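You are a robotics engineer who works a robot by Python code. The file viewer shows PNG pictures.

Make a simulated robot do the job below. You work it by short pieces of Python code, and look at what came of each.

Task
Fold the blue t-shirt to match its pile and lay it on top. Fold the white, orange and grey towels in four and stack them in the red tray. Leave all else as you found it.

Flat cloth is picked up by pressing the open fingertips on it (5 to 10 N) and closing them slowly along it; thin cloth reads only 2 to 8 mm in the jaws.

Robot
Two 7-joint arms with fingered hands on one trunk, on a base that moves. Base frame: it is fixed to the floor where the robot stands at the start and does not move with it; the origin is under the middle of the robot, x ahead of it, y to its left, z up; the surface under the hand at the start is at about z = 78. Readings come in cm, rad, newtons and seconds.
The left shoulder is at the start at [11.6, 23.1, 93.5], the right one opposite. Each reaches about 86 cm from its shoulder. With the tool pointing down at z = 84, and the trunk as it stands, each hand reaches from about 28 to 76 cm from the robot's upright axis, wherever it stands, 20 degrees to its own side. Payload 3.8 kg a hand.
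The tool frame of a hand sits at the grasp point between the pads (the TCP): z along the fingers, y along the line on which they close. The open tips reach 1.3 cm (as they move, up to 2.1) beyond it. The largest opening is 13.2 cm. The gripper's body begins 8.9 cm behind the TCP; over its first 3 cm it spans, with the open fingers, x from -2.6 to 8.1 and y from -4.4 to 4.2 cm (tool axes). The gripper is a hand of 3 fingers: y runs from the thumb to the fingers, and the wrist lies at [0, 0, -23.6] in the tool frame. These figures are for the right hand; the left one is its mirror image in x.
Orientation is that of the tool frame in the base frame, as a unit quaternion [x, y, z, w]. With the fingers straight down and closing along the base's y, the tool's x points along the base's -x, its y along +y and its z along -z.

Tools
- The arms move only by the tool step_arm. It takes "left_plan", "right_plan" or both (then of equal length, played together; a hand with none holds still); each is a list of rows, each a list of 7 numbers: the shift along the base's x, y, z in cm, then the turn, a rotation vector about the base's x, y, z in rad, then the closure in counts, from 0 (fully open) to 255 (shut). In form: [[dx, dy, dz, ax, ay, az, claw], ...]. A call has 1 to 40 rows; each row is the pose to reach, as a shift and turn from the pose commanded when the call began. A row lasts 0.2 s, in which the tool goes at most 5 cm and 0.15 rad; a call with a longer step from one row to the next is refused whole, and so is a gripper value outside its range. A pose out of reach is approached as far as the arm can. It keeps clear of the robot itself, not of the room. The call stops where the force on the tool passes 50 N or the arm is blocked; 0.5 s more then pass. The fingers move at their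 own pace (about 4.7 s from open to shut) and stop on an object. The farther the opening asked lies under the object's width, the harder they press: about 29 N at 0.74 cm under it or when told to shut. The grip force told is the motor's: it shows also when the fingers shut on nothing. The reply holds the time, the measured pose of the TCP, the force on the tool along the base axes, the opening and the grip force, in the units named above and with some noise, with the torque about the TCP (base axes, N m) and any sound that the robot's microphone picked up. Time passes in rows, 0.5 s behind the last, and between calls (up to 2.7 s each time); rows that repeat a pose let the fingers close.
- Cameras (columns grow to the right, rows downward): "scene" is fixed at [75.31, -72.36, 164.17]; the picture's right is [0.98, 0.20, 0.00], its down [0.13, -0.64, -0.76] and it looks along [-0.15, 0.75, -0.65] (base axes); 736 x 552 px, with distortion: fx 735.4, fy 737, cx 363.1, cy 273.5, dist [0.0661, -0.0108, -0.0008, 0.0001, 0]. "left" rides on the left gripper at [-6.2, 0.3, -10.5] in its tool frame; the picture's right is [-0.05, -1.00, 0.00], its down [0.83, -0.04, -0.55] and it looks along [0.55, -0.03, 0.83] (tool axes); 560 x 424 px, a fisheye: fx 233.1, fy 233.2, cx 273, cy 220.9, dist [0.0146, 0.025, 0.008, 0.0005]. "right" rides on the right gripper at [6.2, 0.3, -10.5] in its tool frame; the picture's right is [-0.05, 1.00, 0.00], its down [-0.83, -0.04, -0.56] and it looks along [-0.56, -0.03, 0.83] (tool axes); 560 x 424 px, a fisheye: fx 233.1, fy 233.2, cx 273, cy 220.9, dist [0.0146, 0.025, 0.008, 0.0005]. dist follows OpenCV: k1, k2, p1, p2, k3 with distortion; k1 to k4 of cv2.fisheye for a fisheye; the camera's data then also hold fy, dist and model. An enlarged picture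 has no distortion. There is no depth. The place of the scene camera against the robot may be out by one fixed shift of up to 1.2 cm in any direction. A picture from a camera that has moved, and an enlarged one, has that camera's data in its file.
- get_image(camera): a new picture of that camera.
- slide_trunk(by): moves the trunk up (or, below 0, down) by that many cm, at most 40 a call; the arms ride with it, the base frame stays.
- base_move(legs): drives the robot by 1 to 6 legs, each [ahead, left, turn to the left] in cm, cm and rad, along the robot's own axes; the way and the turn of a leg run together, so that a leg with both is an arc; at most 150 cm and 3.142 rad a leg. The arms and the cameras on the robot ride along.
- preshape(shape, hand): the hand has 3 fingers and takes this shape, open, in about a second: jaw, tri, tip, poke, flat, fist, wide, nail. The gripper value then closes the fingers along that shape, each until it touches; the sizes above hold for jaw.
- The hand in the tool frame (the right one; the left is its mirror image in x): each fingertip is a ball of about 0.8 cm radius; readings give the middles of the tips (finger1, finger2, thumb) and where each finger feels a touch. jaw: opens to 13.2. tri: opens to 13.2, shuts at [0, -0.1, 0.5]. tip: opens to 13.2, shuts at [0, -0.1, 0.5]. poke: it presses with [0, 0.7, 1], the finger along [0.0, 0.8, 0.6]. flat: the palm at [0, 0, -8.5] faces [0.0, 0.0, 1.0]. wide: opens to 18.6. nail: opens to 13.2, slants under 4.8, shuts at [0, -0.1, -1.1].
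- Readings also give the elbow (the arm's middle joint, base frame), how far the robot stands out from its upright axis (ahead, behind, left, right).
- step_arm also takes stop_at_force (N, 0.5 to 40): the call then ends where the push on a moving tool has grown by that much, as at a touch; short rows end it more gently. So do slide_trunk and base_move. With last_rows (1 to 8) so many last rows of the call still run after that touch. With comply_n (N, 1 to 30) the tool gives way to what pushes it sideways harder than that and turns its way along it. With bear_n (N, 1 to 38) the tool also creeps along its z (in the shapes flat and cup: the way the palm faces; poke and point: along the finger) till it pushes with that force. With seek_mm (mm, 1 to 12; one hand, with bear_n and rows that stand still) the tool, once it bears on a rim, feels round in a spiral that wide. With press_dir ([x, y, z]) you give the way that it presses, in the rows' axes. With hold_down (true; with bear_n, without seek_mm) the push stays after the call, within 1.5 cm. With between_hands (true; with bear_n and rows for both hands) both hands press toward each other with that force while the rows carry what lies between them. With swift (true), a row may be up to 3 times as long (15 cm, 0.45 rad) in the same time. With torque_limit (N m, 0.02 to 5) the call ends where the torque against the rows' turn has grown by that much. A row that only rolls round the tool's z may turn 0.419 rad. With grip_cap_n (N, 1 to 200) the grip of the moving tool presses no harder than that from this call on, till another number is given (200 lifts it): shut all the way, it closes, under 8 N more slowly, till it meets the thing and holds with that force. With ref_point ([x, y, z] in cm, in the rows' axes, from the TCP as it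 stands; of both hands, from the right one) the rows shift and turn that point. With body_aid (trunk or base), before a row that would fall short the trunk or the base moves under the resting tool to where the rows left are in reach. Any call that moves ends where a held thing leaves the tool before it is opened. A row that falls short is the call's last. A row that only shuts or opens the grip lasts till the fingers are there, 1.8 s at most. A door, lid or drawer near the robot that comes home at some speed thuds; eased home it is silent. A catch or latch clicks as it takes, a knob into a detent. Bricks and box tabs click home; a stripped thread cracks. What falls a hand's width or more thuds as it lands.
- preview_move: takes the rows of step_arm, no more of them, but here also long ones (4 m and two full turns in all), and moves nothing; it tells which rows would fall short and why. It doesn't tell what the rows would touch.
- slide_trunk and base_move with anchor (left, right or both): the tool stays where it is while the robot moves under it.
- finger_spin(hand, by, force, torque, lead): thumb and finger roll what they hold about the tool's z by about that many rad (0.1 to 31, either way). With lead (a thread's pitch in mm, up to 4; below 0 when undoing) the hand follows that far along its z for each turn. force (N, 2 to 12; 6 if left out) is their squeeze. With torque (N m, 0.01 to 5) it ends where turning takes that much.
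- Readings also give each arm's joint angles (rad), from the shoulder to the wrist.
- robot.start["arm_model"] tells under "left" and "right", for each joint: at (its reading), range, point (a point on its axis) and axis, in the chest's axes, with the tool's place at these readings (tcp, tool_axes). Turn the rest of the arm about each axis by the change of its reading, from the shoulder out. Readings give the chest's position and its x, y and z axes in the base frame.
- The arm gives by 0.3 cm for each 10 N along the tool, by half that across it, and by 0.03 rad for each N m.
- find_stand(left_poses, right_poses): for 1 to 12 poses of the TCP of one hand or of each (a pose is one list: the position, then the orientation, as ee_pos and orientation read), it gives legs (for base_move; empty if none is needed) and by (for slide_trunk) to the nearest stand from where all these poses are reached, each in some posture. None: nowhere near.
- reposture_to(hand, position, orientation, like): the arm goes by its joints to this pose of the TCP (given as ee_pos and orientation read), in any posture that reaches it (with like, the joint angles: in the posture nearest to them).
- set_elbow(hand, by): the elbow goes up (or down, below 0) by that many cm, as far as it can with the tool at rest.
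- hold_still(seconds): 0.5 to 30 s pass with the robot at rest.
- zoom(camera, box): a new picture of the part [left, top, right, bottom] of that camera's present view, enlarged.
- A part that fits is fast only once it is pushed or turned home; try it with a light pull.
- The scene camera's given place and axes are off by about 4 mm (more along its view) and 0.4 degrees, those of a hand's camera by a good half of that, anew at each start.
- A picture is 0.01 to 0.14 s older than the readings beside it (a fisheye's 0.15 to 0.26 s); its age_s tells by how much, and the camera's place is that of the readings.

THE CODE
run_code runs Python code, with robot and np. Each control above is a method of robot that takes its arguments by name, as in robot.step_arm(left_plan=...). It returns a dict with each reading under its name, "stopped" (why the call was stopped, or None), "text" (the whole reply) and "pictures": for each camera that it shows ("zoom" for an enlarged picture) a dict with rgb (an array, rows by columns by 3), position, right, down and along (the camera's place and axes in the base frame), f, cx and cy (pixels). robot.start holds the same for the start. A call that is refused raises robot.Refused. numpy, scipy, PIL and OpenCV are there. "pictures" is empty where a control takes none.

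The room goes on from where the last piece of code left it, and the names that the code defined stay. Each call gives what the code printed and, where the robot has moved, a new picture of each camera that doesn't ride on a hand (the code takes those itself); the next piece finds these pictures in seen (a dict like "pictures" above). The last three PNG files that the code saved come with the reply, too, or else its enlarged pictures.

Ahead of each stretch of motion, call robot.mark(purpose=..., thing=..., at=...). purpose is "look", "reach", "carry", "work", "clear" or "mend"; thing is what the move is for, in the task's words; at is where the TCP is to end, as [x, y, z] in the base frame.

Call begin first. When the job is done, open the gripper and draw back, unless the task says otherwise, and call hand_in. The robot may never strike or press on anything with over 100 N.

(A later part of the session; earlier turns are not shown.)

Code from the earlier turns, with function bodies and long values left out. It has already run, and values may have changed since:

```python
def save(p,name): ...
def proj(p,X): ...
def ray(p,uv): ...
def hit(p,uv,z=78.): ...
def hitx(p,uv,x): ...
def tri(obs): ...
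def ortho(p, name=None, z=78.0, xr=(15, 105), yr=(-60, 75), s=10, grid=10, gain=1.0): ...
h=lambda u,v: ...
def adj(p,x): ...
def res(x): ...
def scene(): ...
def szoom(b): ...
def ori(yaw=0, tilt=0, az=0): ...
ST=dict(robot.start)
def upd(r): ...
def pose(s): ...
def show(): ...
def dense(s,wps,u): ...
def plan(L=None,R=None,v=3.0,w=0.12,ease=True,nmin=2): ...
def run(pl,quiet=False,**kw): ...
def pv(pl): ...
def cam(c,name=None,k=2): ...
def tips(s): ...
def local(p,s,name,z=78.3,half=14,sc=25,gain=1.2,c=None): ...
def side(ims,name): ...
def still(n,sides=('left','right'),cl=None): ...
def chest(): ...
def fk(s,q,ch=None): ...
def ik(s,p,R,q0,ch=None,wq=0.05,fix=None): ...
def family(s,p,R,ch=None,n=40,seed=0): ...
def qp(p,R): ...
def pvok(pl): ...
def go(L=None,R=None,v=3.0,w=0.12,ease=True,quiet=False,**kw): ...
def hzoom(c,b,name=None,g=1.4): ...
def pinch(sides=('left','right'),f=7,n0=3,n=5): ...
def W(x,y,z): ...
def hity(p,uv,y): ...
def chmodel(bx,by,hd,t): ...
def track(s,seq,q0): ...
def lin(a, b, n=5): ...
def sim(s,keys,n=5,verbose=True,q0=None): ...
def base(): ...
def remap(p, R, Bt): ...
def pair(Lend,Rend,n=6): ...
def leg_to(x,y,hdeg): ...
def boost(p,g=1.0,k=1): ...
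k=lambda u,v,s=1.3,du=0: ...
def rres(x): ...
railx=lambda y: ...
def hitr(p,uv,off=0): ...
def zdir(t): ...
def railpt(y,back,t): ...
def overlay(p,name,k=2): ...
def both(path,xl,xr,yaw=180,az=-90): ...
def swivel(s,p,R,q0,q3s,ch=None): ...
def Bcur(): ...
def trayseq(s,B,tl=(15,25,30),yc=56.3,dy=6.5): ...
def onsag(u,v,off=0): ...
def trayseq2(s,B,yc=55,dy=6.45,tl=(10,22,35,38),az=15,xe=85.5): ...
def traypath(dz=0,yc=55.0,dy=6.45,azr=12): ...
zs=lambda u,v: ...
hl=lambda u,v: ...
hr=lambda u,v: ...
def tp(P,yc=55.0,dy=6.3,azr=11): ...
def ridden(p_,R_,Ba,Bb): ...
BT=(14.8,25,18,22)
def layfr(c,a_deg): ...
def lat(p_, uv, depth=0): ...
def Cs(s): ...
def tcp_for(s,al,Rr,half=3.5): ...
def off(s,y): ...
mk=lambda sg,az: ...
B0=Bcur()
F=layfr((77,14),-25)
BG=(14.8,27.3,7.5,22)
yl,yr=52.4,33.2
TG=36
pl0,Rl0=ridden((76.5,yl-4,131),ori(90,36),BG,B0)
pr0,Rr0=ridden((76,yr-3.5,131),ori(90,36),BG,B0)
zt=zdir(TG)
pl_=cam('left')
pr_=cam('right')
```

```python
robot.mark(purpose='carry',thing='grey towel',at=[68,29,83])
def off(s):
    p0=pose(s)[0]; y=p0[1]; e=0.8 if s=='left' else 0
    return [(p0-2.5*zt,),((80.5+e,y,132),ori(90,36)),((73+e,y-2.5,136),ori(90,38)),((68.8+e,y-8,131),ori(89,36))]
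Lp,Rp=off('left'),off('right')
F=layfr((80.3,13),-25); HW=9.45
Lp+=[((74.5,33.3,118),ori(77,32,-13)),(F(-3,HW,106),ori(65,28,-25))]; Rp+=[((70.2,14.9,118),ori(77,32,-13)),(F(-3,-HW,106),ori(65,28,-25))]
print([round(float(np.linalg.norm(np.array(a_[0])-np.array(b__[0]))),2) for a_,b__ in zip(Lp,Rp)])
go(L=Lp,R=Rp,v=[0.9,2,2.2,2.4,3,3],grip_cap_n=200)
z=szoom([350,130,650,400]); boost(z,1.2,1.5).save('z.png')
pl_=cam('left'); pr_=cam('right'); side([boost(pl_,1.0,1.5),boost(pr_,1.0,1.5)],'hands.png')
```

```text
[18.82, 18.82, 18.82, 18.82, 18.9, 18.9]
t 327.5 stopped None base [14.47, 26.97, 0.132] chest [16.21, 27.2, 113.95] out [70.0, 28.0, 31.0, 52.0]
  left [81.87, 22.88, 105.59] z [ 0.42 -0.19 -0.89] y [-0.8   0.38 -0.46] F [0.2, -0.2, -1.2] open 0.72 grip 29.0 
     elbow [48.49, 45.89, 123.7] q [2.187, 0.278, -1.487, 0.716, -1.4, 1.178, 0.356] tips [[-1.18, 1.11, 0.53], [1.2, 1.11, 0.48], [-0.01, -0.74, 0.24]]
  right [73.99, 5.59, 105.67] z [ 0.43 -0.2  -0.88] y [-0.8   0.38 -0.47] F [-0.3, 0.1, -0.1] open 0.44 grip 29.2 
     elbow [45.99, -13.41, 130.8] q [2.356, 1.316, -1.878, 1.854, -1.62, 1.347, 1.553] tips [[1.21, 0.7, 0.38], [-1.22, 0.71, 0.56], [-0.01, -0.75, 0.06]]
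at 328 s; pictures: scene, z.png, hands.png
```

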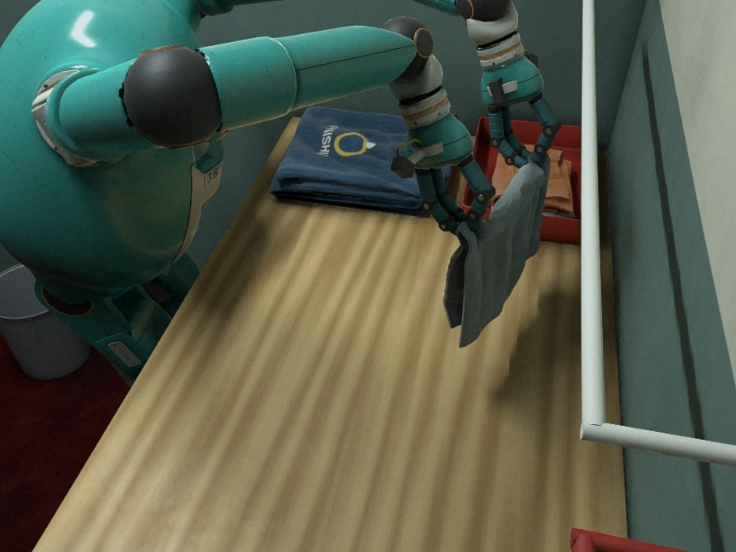

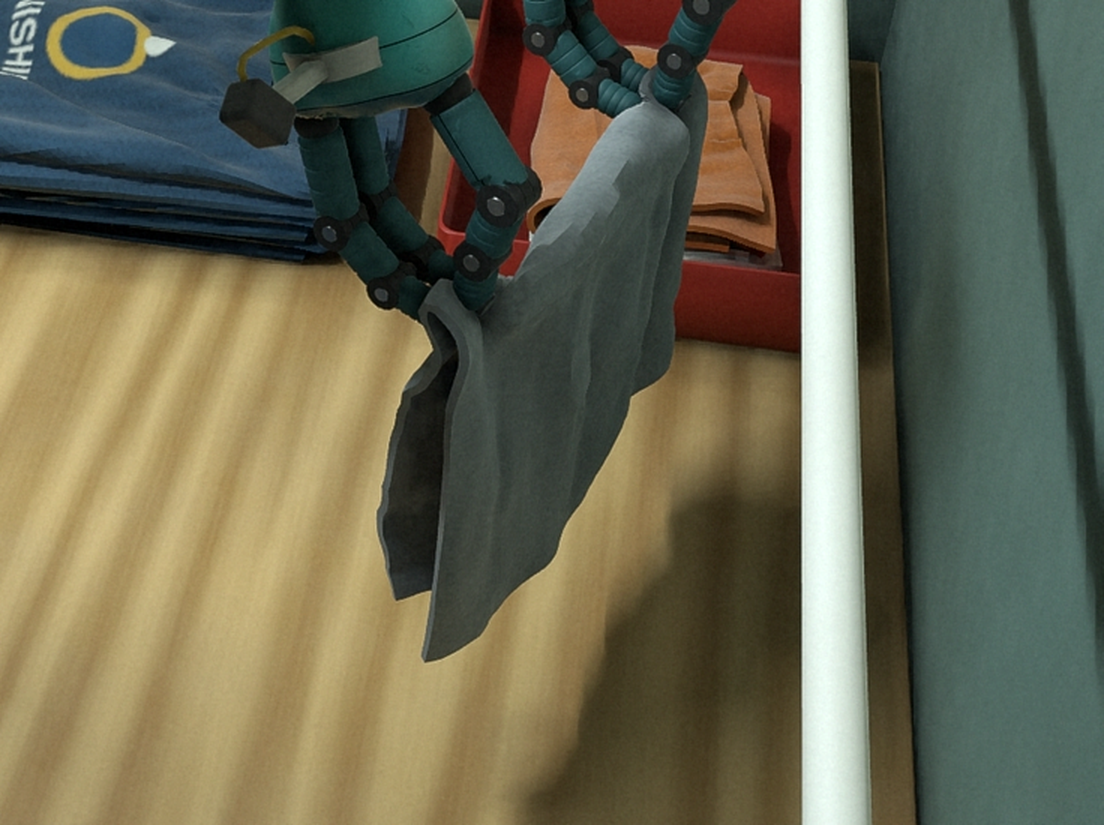

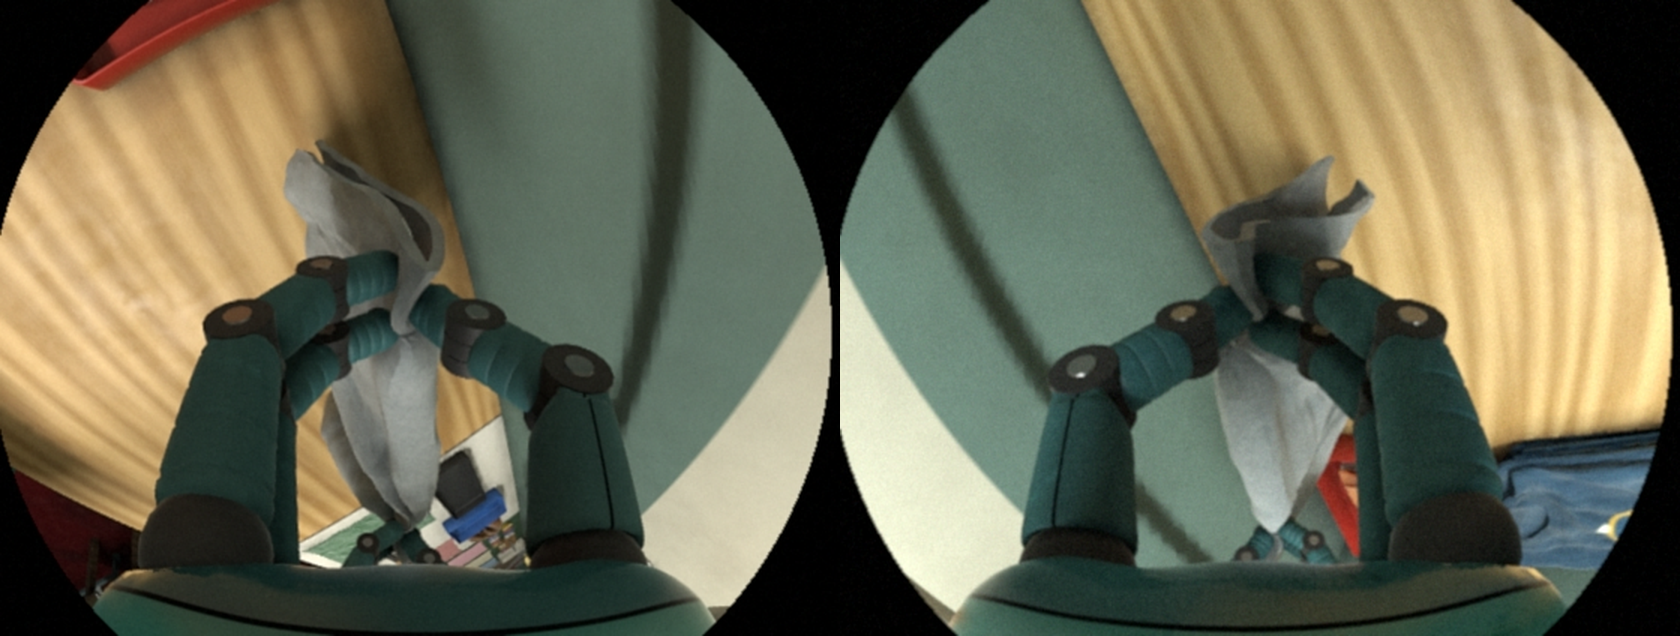

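```python
print('front-right',tri([(z,(397/1.5,600/1.5)),(pr_,hr(1360,181))]),'back-right',tri([(z,(426/1.5,661/1.5)),(pr_,hr(1331,157))]))
P=[(-0.5,101,26),(-0.6,98.4,25),(-2.5,96.2,25),(-6,93.8,26),(-10,90.7,28),(-14,87,30),(-17,83.9,32)]
go(L=[(F(du,HW,zz),ori(65,t,-25)) for du,zz,t in P],R=[(F(du,-HW,zz),ori(65,t,-25)) for du,zz,t in P],v=[2.2,1.6,1.6,1.8,1.8,1.8,1.5])
p=cam('scene','sc.png')
```

```text
front-right (array([72.86,  3.78, 88.42]), [np.float64(0.16216358768563865), np.float64(0.16216358768564232)]) back-right (array([74.58,  1.3 , 87.19]), [np.float64(0.16819849543539106), np.float64(0.16819849543538562)])
t 334.0 stopped None base [14.47, 26.97, 0.132] chest [16.23, 27.22, 113.93] out [58.0, 28.0, 34.0, 46.0]
  left [68.91, 28.78, 83.9] z [ 0.48 -0.22 -0.85] y [-0.77  0.35 -0.53] F [0.2, 0.1, -1.1] open 0.7 grip 28.9 
     elbow [48.91, 59.1, 117.7] q [1.936, 0.616, -1.785, 1.728, -2.133, 0.826, 1.286] tips [[-1.18, 1.11, 0.53], [1.2, 1.11, 0.48], [-0.01, -0.74, 0.24]]
  right [60.89, 11.65, 83.95] z [ 0.48 -0.23 -0.85] y [-0.77  0.36 -0.53] F [0.0, 0.1, -0.1] open 0.45 grip 29.0 
     elbow [53.49, -6.79, 121.7] q [1.99, 1.004, -2.014, 2.304, -2.22, 1.37, 2.464] tips [[1.21, 0.7, 0.38], [-1.18, 0.63, 0.57], [-0.01, -0.75, 0.06]]
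at 334 s; pictures: scene, sc.png
```

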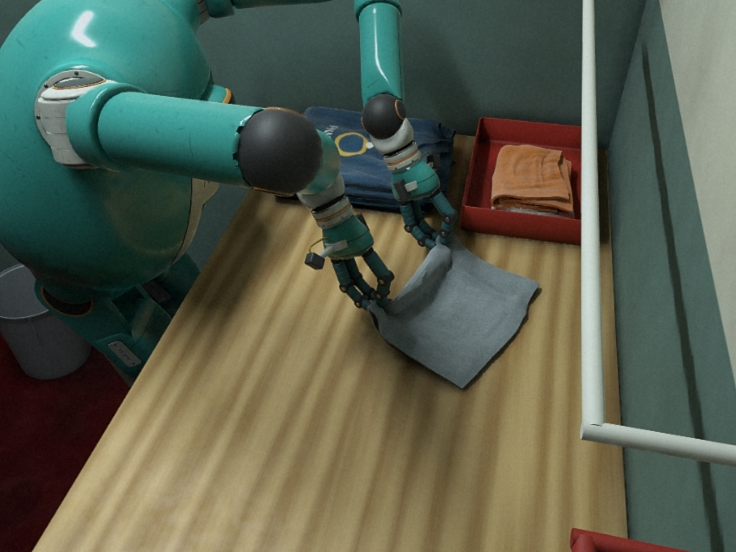

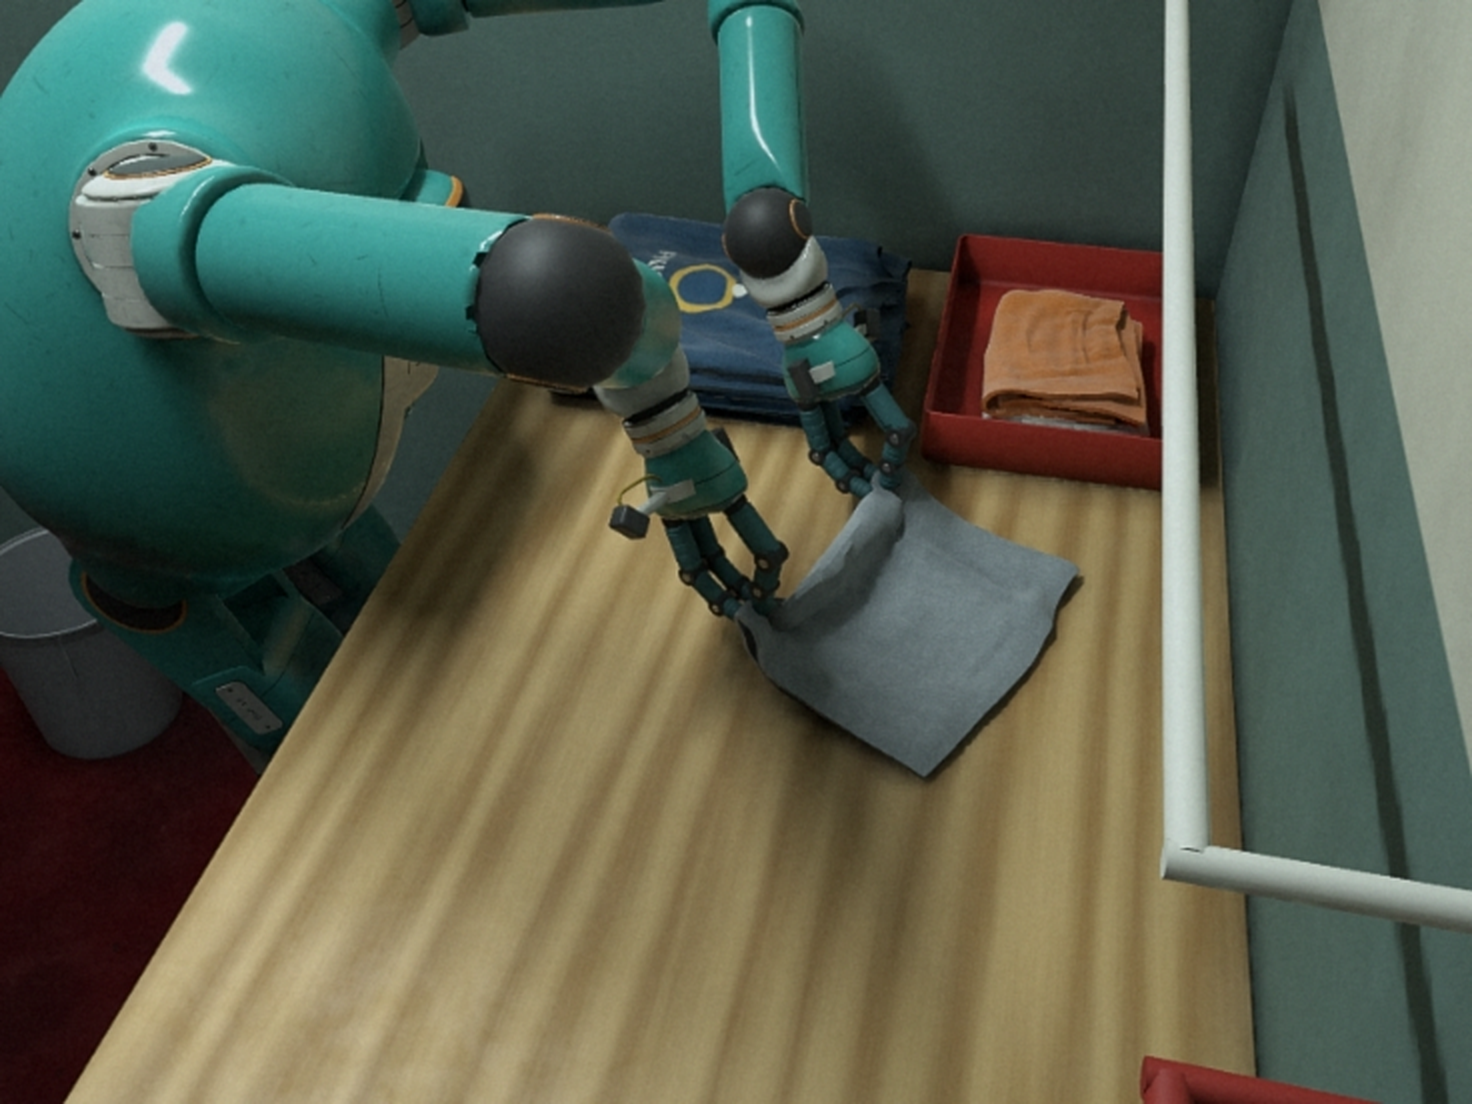

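```python
robot.mark(purpose='clear',thing='grey towel',at=[64.5,29.5,90])
A=[(-17.9,9.8,83.0,32,255),(-18.6,9.8,82.7,30,205),(-19.2,9.8,83.0,27,180),(-20.6,9.6,85.2,22,160)]
mk=lambda sg:[(F(du,sg*dv,zz),ori(65,t,-25),c) for du,dv,zz,t,c in A]
go(L=mk(1)+[(F(-21,8.0,90),ori(90,8,-25),135)],R=mk(-1)+[(F(-19,-9.5,90),ori(90,8,-25),135)],v=[0.8,0.6,0.6,1.4,2.2])
p=cam('scene')
z=szoom([350,220,570,410]); boost(z,1.5,1.5).save('z.png')
ortho(z,'o.png',z=78.7,xr=(52,92),yr=(-6,38),s=22,grid=2,gain=1.5)
pl_=cam('left'); pr_=cam('right'); side([boost(pl_,1.1,1.5),boost(pr_,1.1,1.5)],'hands.png')
```

```text
t 337.7 stopped None base [14.47, 26.97, 0.132] chest [16.12, 27.17, 114.13] out [57.0, 28.0, 32.0, 51.0]
  left [64.54, 29.05, 90.01] z [ 0.12 -0.06 -0.99] y [-0.99 -0.   -0.12] F [0.3, 0.5, -0.9] open 6.14 grip 0.1 
     elbow [48.81, 55.98, 122.19] q [2.068, 0.562, -1.677, 1.534, -1.41, 1.148, 1.241] tips [[-1.23, 3.74, 0.53], [1.21, 3.83, 0.52], [-0.03, -4.03, 0.37]]
  right [59.03, 12.39, 89.95] z [ 0.12 -0.05 -0.99] y [-0.99 -0.   -0.12] F [-0.5, -0.1, -0.2] open 6.14 grip 0.1 
     elbow [49.09, -12.31, 126.49] q [2.129, 1.234, -1.911, 2.189, -1.585, 1.14, 1.484] tips [[1.26, 3.89, 0.48], [-1.25, 3.95, 0.53], [0.0, -4.0, 0.35]]
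at 338 s; pictures: scene, z.png, o.png, hands.png
```

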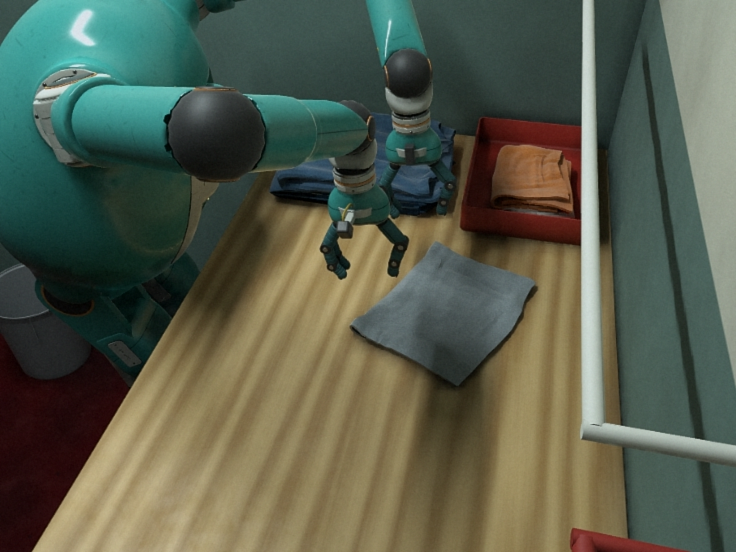

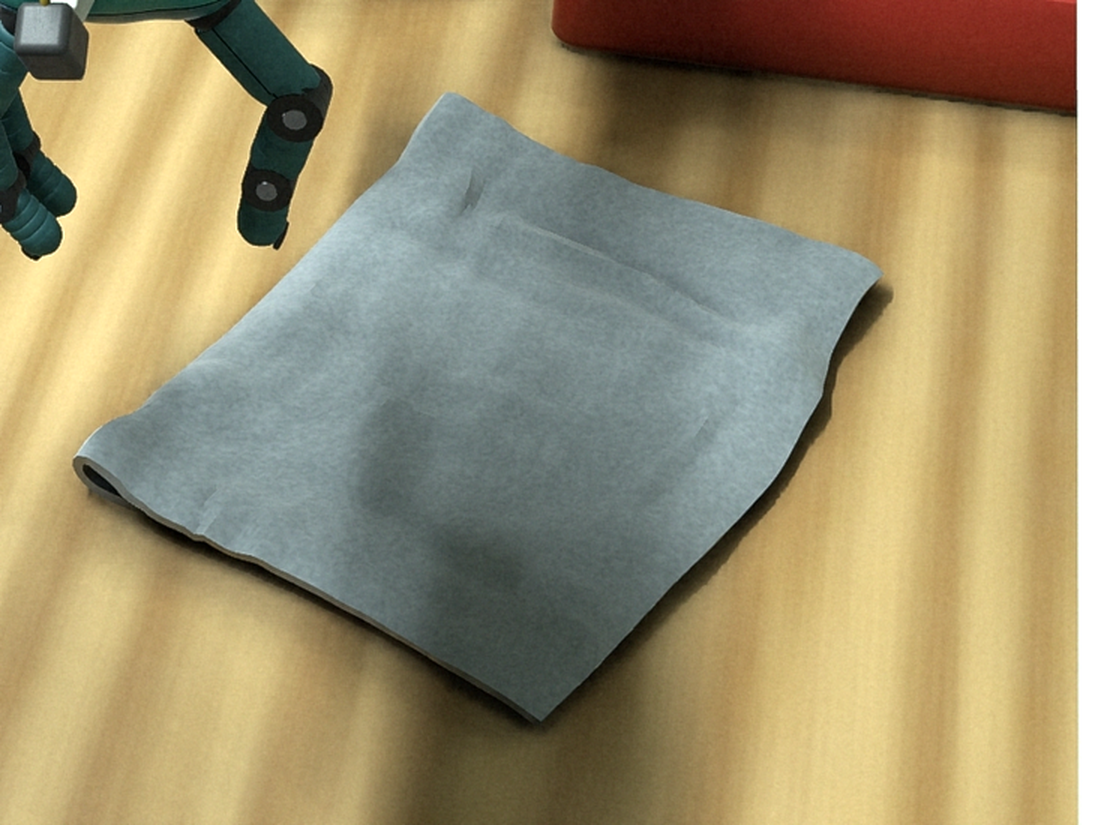

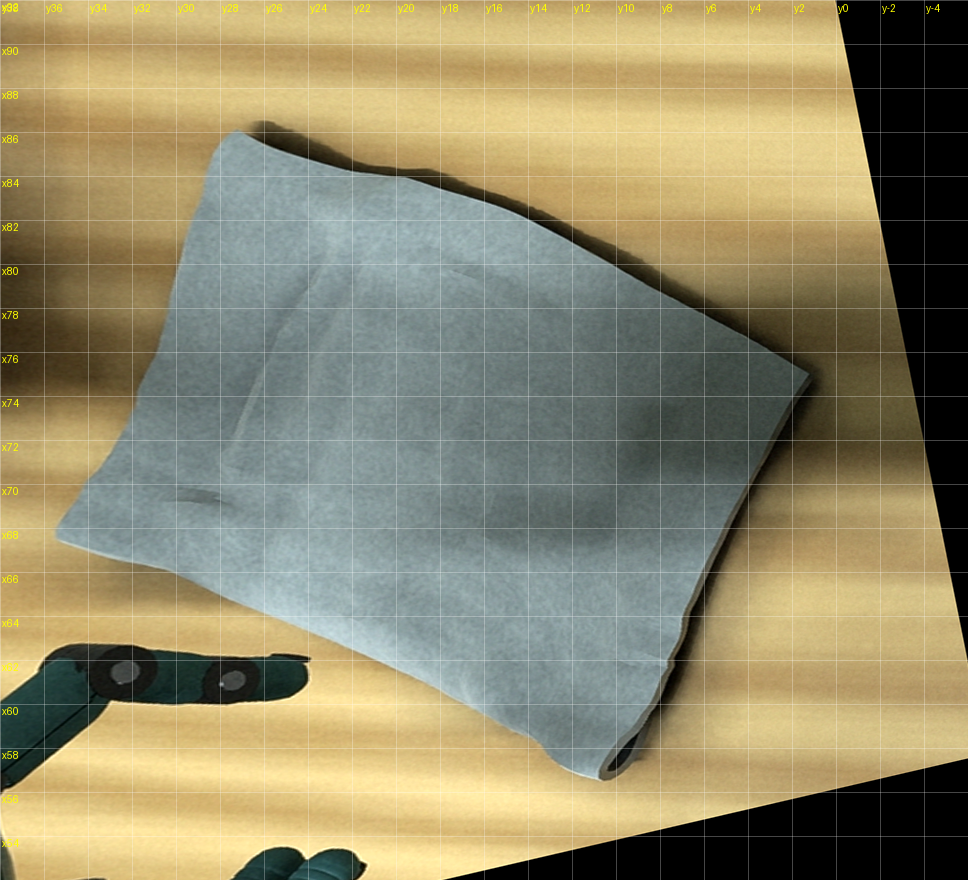

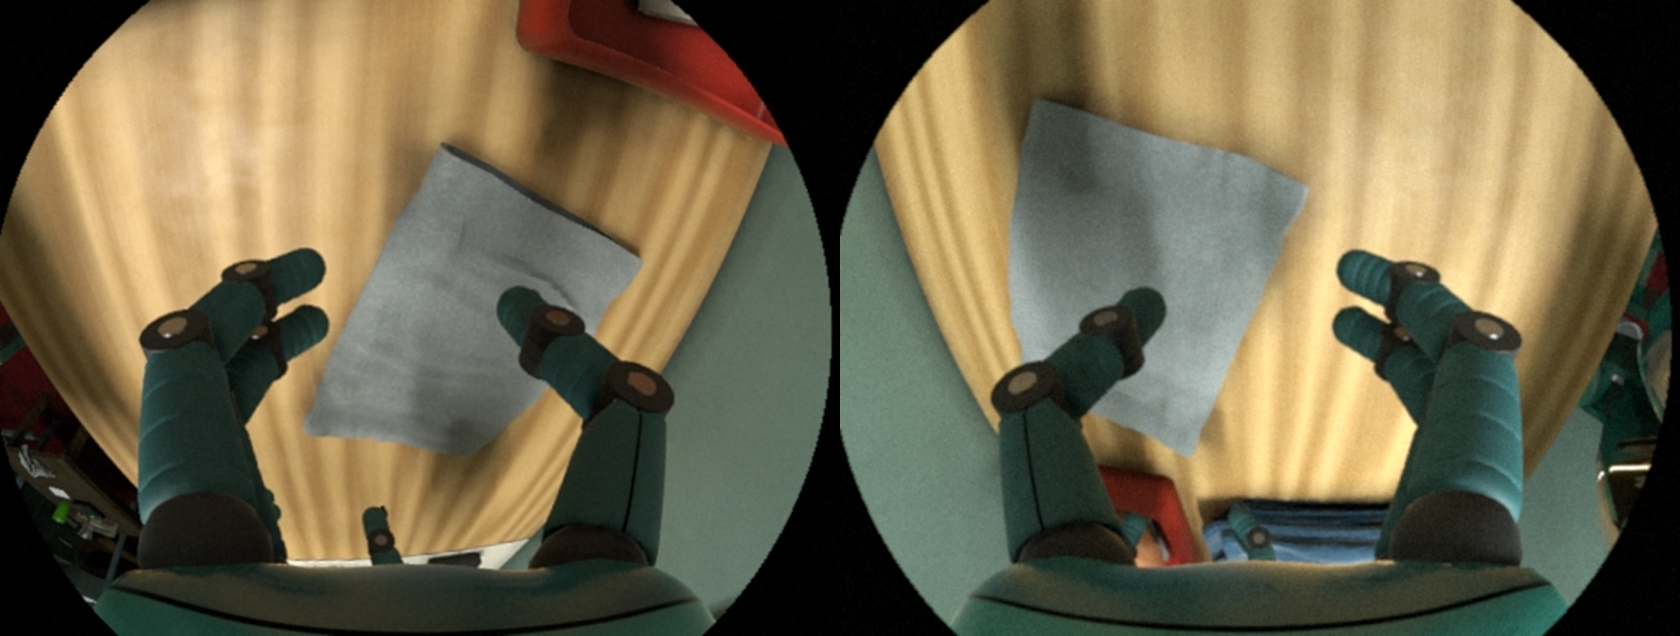

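```python
robot.mark(purpose='reach',thing='grey towel',at=[65.3,20.5,79.8])
go(L=[((64.7,25,89),ori(122)),((65.2,20.9,84),ori(152)),((65.3,20.5,80.9),ori(156.7))],R=[((70.3,11.1,89),ori(122)),((77.1,14.7,84),ori(152)),((77.4,15.3,80.9),ori(156.7))],quiet=True)
r=go(L=[((65.3,20.5,79.7),)],R=[((77.4,15.3,79.7),)],v=0.5,ease=False,stop_at_force=5)
pl_=cam('left'); pr_=cam('right')
side([local(pl_,'left',None,z=79.1,half=17,sc=21,gain=1.2),local(pr_,'right',None,z=78.8,half=17,sc=21,gain=1.2)],'hands.png')
hzoom('right',[100,40,460,300],'hr.png',1.4)
```

```text
t 341.7 stopped None base [14.47, 26.97, 0.132] chest [16.22, 27.21, 113.94] out [69.0, 28.0, 32.0, 42.0]
  left [65.32, 20.47, 79.92] z [ 0.01  0.01 -1.  ] y [-0.4  -0.92 -0.01] F [1.1, 0.5, 4.0] open 6.16 grip 0.1 
     elbow [48.99, 43.1, 114.1] q [1.967, 0.106, -1.777, 0.948, -1.265, 1.18, 2.217] tips [[-1.24, 3.92, 0.49], [1.21, 3.83, 0.52], [-0.03, -4.03, 0.37]]
  right [77.48, 15.3, 79.86] z [ 0. -0. -1.] y [-0.4  -0.92 -0.  ] F [-0.1, 0.0, 2.4] open 6.15 grip 0.0 
     elbow [55.6, -1.69, 114.7] q [1.787, 0.791, -1.754, 1.103, -1.304, 1.157, -0.398] tips [[1.26, 3.89, 0.48], [-1.25, 3.95, 0.53], [0.0, -4.0, 0.35]]
at 342 s; pictures: scene, hands.png, hr.png
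```

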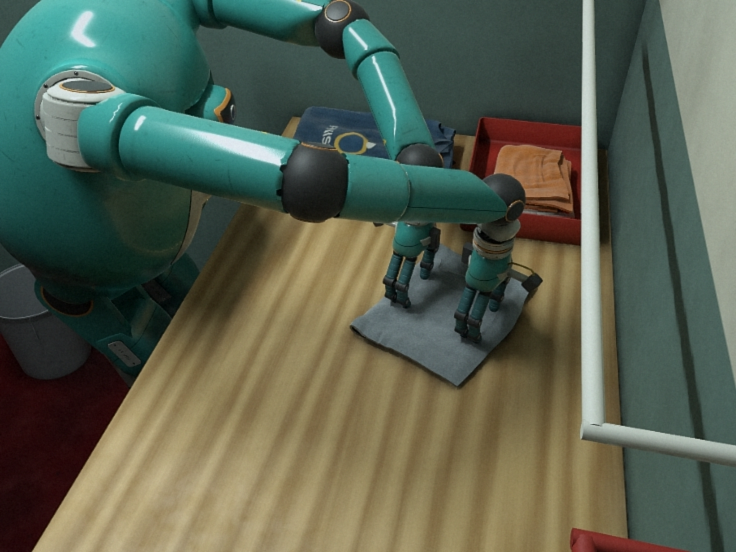

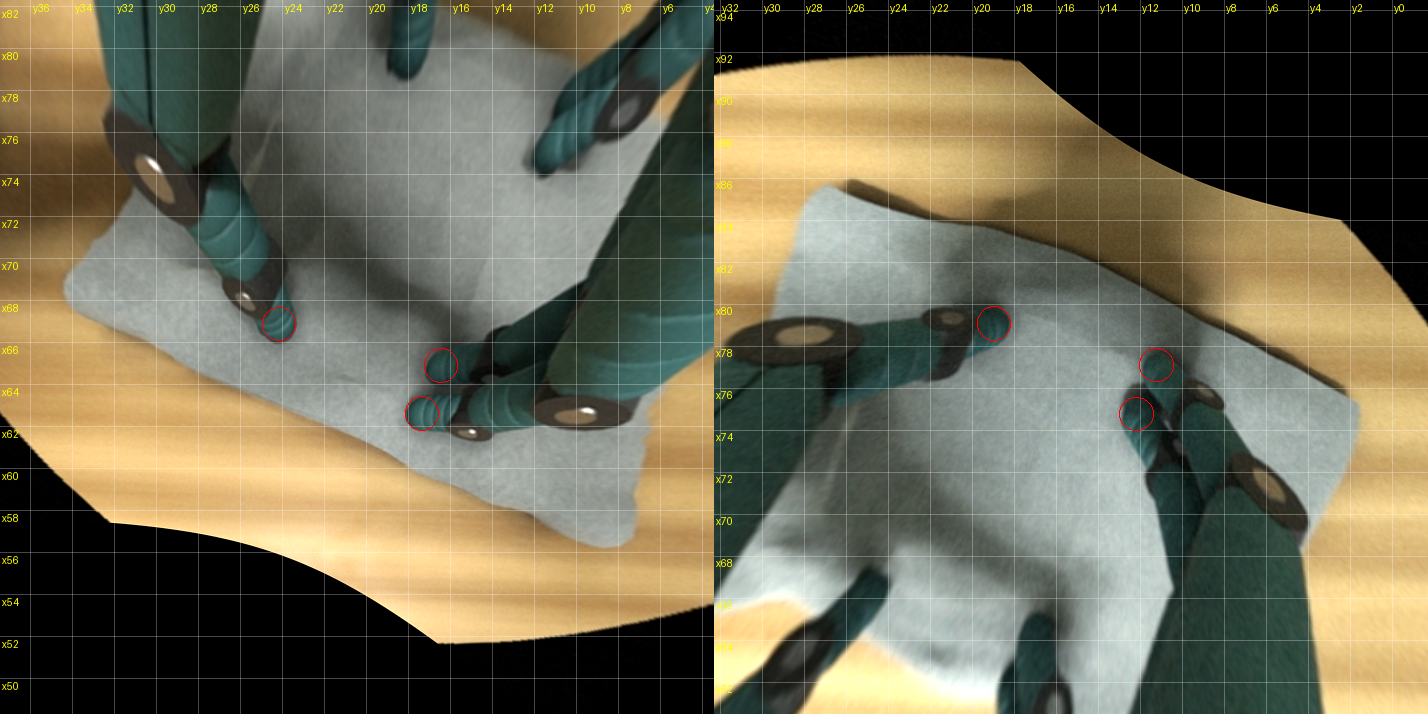

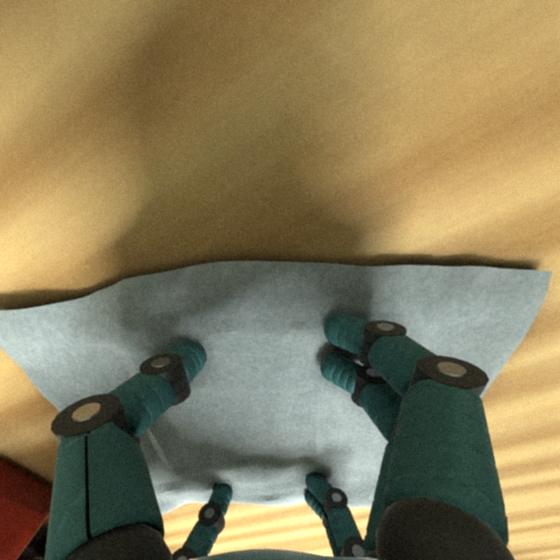

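```python
robot.mark(purpose='work',thing='grey towel',at=[65.3,20.5,97])
pinch(f=9,n0=2,n=5)
hzoom('right',[150,40,420,300],'hr.png',1.3)
if ST['right_opening']>0.95 and ST['left_opening']>0.7:
    go(L=[((65.4,20.45,84),),((64.8,21.3,97),)],R=[((77.3,15.35,84),),((76.55,16.25,97),)],v=[1.5,2.5])
    pl_=cam('left'); pr_=cam('right'); side([boost(pl_,1.1,1.5),boost(pr_,1.1,1.5)],'hands.png')
    z=szoom([340,190,570,370]); boost(z,1.4,1.5).save('z.png')
```

```text
t 346.2 stopped None base [14.47, 26.96, 0.132] chest [16.11, 27.17, 113.92] out [69.0, 28.0, 32.0, 42.0]
  left [65.36, 20.3, 79.78] z [ 0.01 -0.   -1.  ] y [-0.4  -0.92 -0.  ] F [2.5, -2.5, 9.1] open 1.53 grip 29.4 
     elbow [48.99, 43.09, 113.91] q [1.962, 0.105, -1.775, 0.942, -1.267, 1.173, 2.213] tips [[-1.26, 1.4, 0.37], [1.21, 1.3, 0.42], [0.0, -1.0, 0.1]]
  right [77.33, 15.25, 79.65] z [ 0.   -0.01 -1.  ] y [-0.4  -0.92  0.01] F [-3.0, -1.4, 9.5] open 0.97 grip 28.8 
     elbow [55.58, -1.6, 114.5] q [1.784, 0.785, -1.756, 1.1, -1.307, 1.157, -0.396] tips [[1.18, 1.53, 0.47], [-1.22, 1.68, 0.39], [0.01, -0.5, 0.2]]
t 348.9 stopped None base [14.47, 26.97, 0.132] chest [16.23, 27.2, 113.98] out [68.0, 28.0, 31.0, 43.0]
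  left [64.76, 21.41, 96.53] z [ 0.    0.01 -1.  ] y [-0.4  -0.92 -0.01] F [0.8, 0.1, -1.0] open 1.48 grip 28.7 
     elbow [48.4, 45.99, 124.31] q [2.215, 0.286, -1.639, 1.108, -1.138, 1.395, 2.244] tips [[-1.15, 1.26, 0.43], [1.21, 1.3, 0.42], [0.0, -1.0, 0.1]]
  right [76.64, 16.27, 96.58] z [ 0.   -0.01 -1.  ] y [-0.4  -0.92  0.01] F [-1.2, 0.4, -0.2] open 0.92 grip 29.5 
     elbow [54.09, -3.1, 123.7] q [2.047, 0.909, -1.693, 1.215, -1.215, 1.422, -0.351] tips [[1.13, 1.4, 0.48], [-1.18, 1.6, 0.31], [0.01, -0.5, 0.2]]
at 349 s; pictures: scene, hr.png, hands.png, z.png
```

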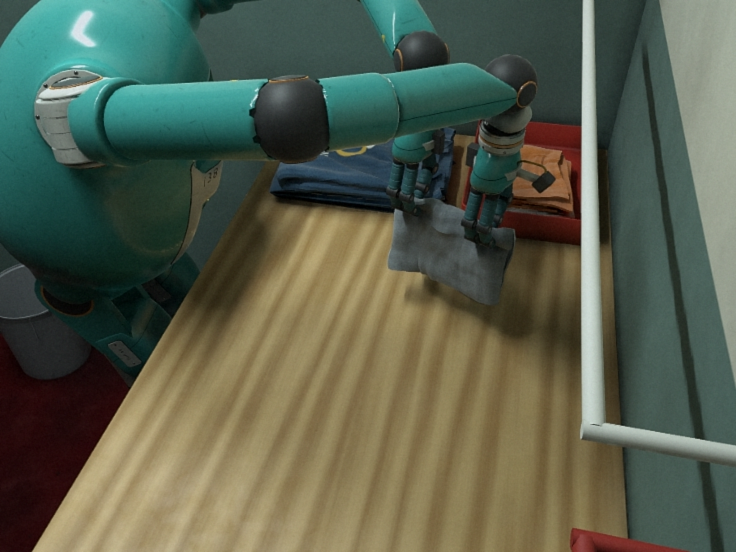

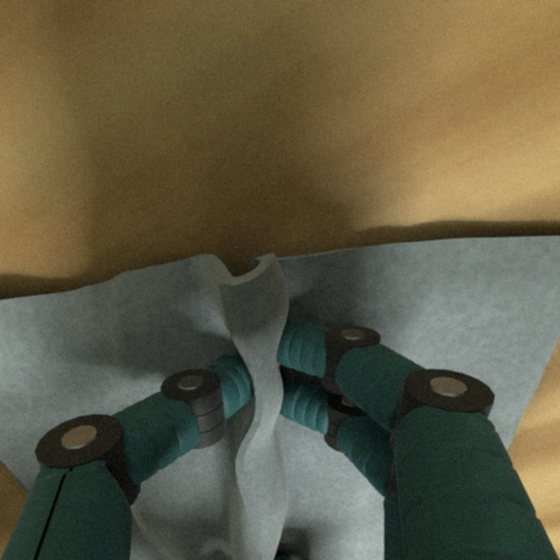

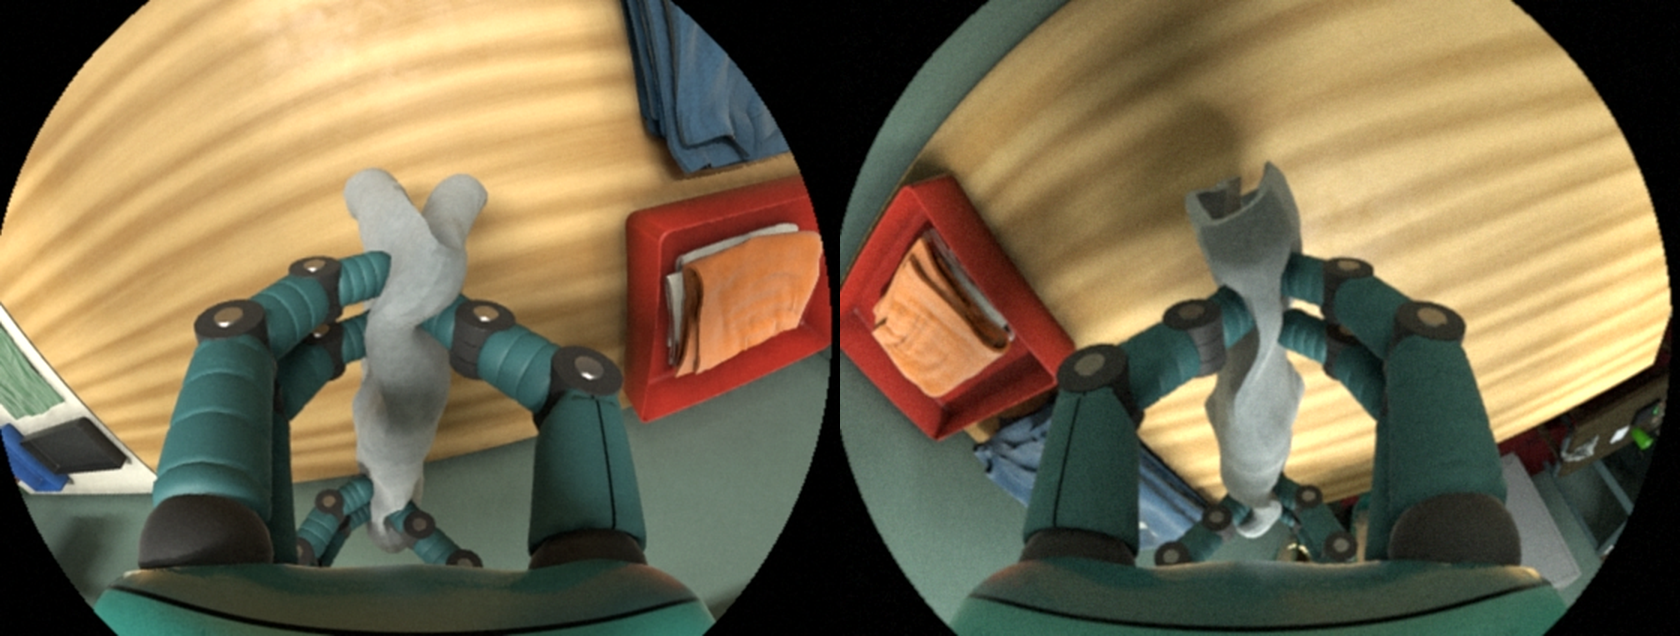

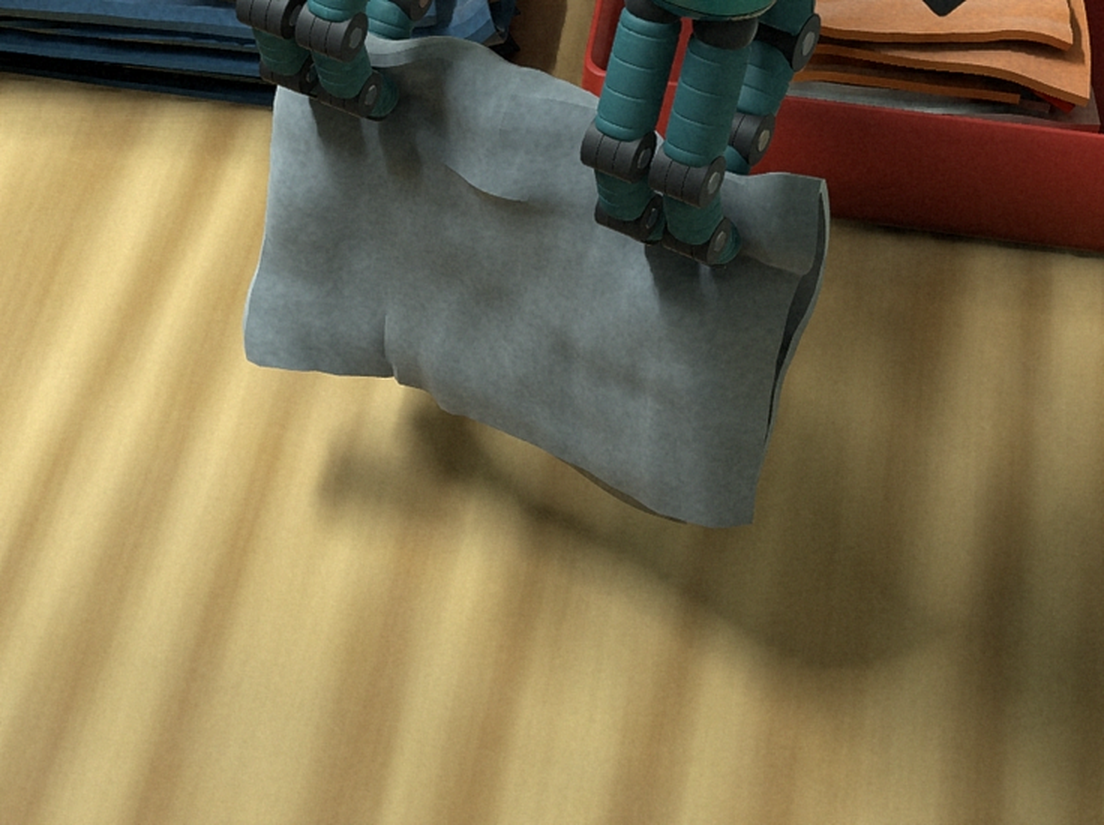

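```python
robot.mark(purpose='carry',thing='grey towel',at=[81,61.8,89])
B0=Bcur()
Le=ridden((69,49.4,102),ori(90,4),BT,B0); Re=ridden((69,36.6,102),ori(90,4),BT,B0)
Ls,Rs=pair(Le,Re,n=6)
# rise early, so the ends are over the shirts' height before they come near them
for lst in(Ls,Rs):
    for i,zz in enumerate([98.6,100.2,101.2,101.7,102,102]): lst[i][0][2]=zz
go(L=Ls,R=Rs,v=3,w=0.125,quiet=True); print(ST['stopped'],ST['left_wrist_force'],ST['right_wrist_force'],ST['left_elbow'])
if not ST['stopped']:
    upd(robot.base_move(legs=[leg_to(*BT[:3])])); show()
    PG=[(73.5,102.5,11),(79.5,101,25),(86,98.6,41),(89.6,97.2,48),(90.6,95.5,51),(90.4,93.9,51)]
    print(pvok(plan(**tp(PG,yc=55.6,dy=6.3,azr=10))))
    for s,key in(('left','L'),('right','R')):
        r_=sim(s,[(pose(s)[0],pose(s)[1],Bcur())]+[(a_,r_,Bcur()) for a_,r_ in tp(PG,yc=55.6,dy=6.3)[key]],verbose=False); print('  ',s,[(round(float(a_),1),round(b__)) for a_,b__ in r_])
    pl_=cam('left','l.png'); z=szoom([420,60,640,260]); boost(z,1.4,1.5).save('z.png')
```

```text
None [-0.1, -1.4, -1.0] [0.0, 2.0, -0.2] [47.3, 60.19, 124.59]
t 353.7 stopped None base [14.64, 24.99, 0.319] chest [16.56, 25.52, 113.95] out [65.0, 28.0, 36.0, 36.0]
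  left [68.97, 49.45, 101.95] z [ 0.07 -0.   -1.  ] y [-1.    0.   -0.07] F [0.4, -1.4, -1.0] open 1.35 grip 28.7 
     elbow [41.02, 63.69, 124.61] q [2.105, 0.717, -1.508, 1.187, -1.288, 1.513, 0.588] tips [[-1.21, 1.08, 0.23], [1.16, 1.17, 0.3], [0.02, -0.91, 0.05]]
  right [69.05, 36.65, 101.97] z [ 0.07  0.   -1.  ] y [-1.   -0.   -0.07] F [-0.4, 1.9, 0.0] open 0.85 grip 28.8 
     elbow [56.79, 9.0, 129.89] q [2.3, 0.745, -1.796, 1.381, -1.105, 1.354, 1.306] tips [[1.2, 1.32, 0.5], [-1.35, 1.49, 0.41], [0.01, -0.5, 0.2]]
True
   left [(0.0, 67), (0.0, 67), (0.0, 67), (0.0, 66), (0.0, 64), (0.0, 63)]
   right [(0.0, 23), (0.0, 23), (0.0, 22), (0.0, 23), (0.0, 23), (0.0, 23)]
at 355 s; pictures: scene, l.png, z.png
```

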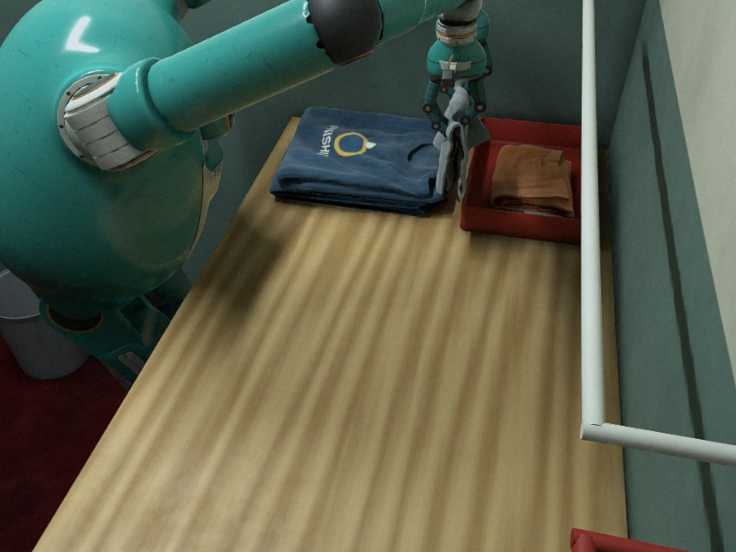

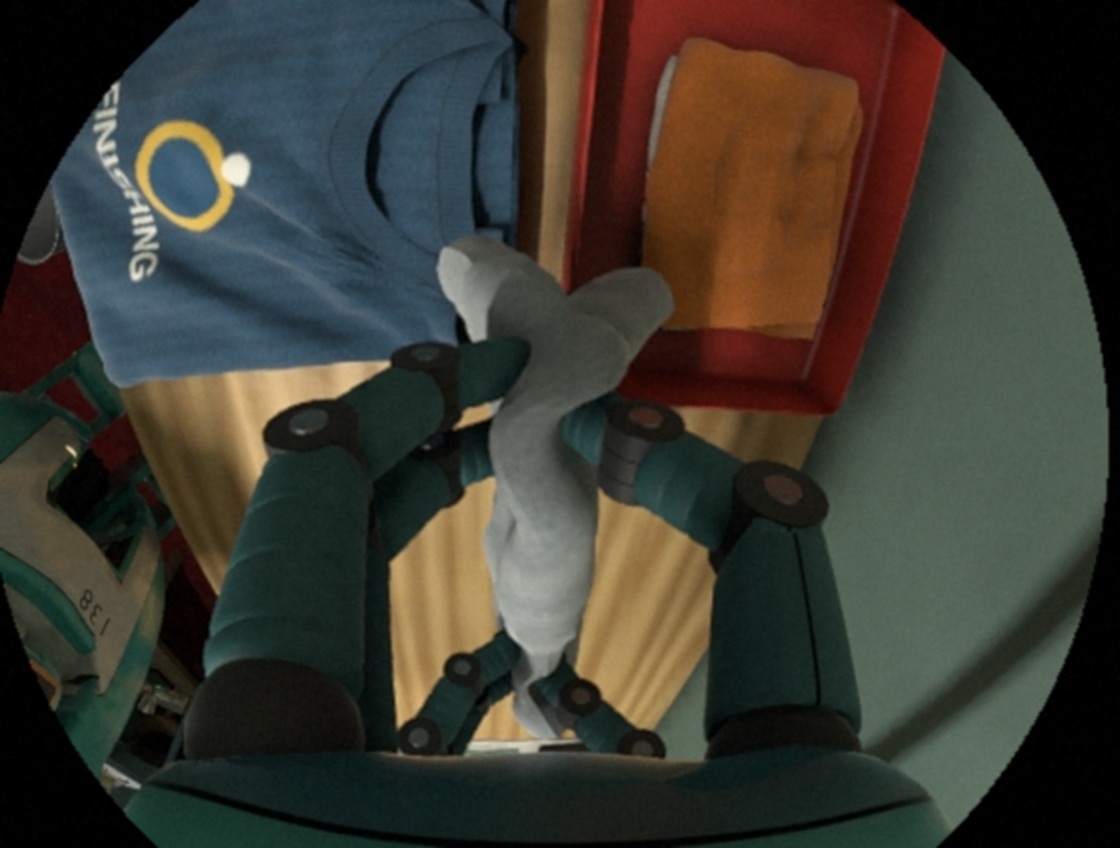

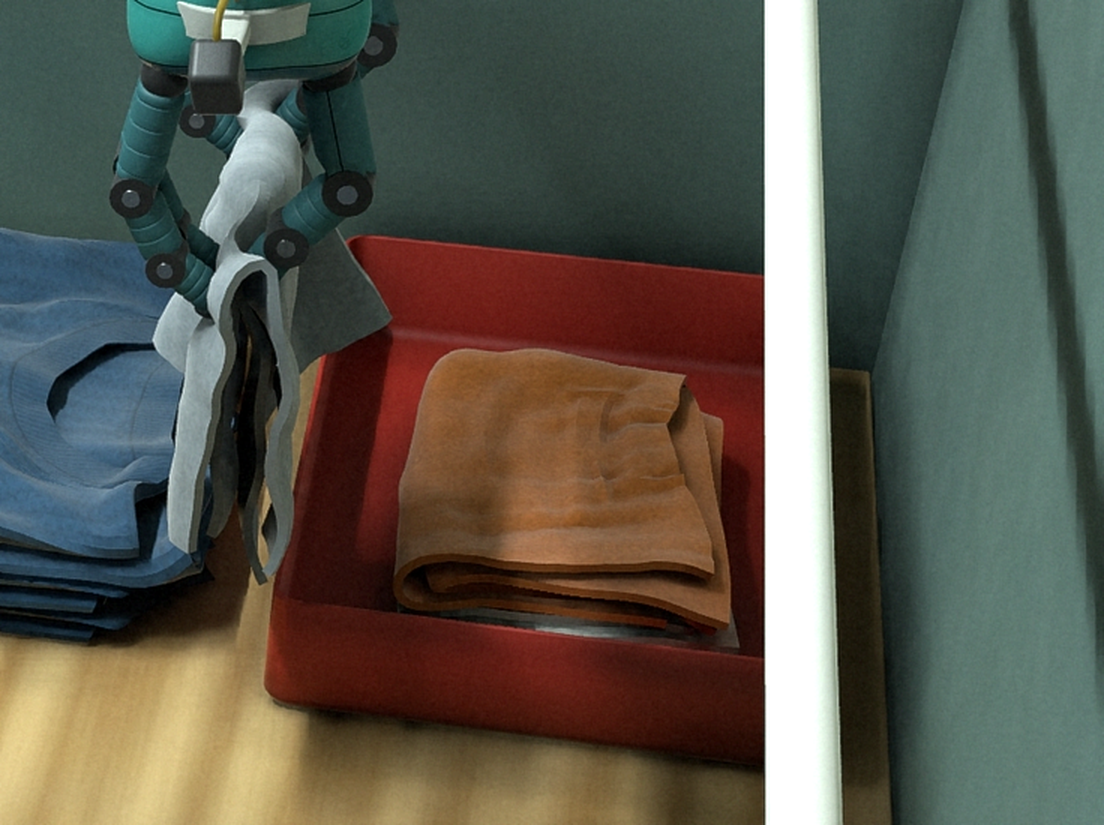

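```python
zz_=lambda u,v:((u+.5)/1.5-.5,(v+.5)/1.5-.5)
c1=tri([(z,zz_(685,376)),(pl_,h(856,80))]); c2=tri([(z,zz_(712,574)),(pl_,h(812,324))]); c3=tri([(z,zz_(455,351)),(pl_,h(692,39))])
print(c1,c2,c3)
go(**tp(PG,yc=55.6,dy=6.25,azr=10),v=[3,2.5,2.2,1.8,1.3,1.2],w=0.09)
pl_=cam('left'); pr_=cam('right'); side([boost(pl_,1.2,1.5),boost(pr_,1.2,1.5)],'hands.png')
z=szoom([420,60,640,260]); boost(z,1.4,1.5).save('z.png')
```

```text
(array([89.83, 64.72, 83.09]), [np.float64(0.004990264665840192), np.float64(0.00499026466583515)]) (array([90.71, 46.95, 83.26]), [np.float64(0.24710491790782058), np.float64(0.24710491790777667)]) (array([78.2 , 64.41, 83.23]), [np.float64(0.2595854860631091), np.float64(0.25958548606315557)])
t 361.6 stopped None base [14.64, 24.99, 0.319] chest [16.55, 25.55, 113.96] out [86.0, 28.0, 35.0, 31.0]
  left [90.45, 61.81, 93.89] z [ 0.78  0.01 -0.63] y [-0.63  0.   -0.78] F [0.1, -2.8, -1.4] open 1.21 grip 29.0 
     elbow [42.59, 63.5, 113.21] q [1.772, 0.6, -1.466, 0.714, -1.693, 0.539, 0.319] tips [[-1.22, 0.9, 0.24], [1.12, 0.96, 0.35], [0.02, -1.11, 0.28]]
  right [90.38, 49.49, 93.9] z [ 0.77  0.13 -0.63] y [-0.64  0.06 -0.77] F [-0.5, 2.4, -0.2] open 0.79 grip 28.9 
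     elbow [54.19, 23.81, 116.49] q [2.042, 0.176, -2.114, 0.581, -1.702, 0.768, 1.503] tips [[1.22, 1.26, 0.38], [-1.18, 1.42, 0.42], [0.11, -0.63, 0.3]]
at 362 s; pictures: scene, hands.png, z.png
```

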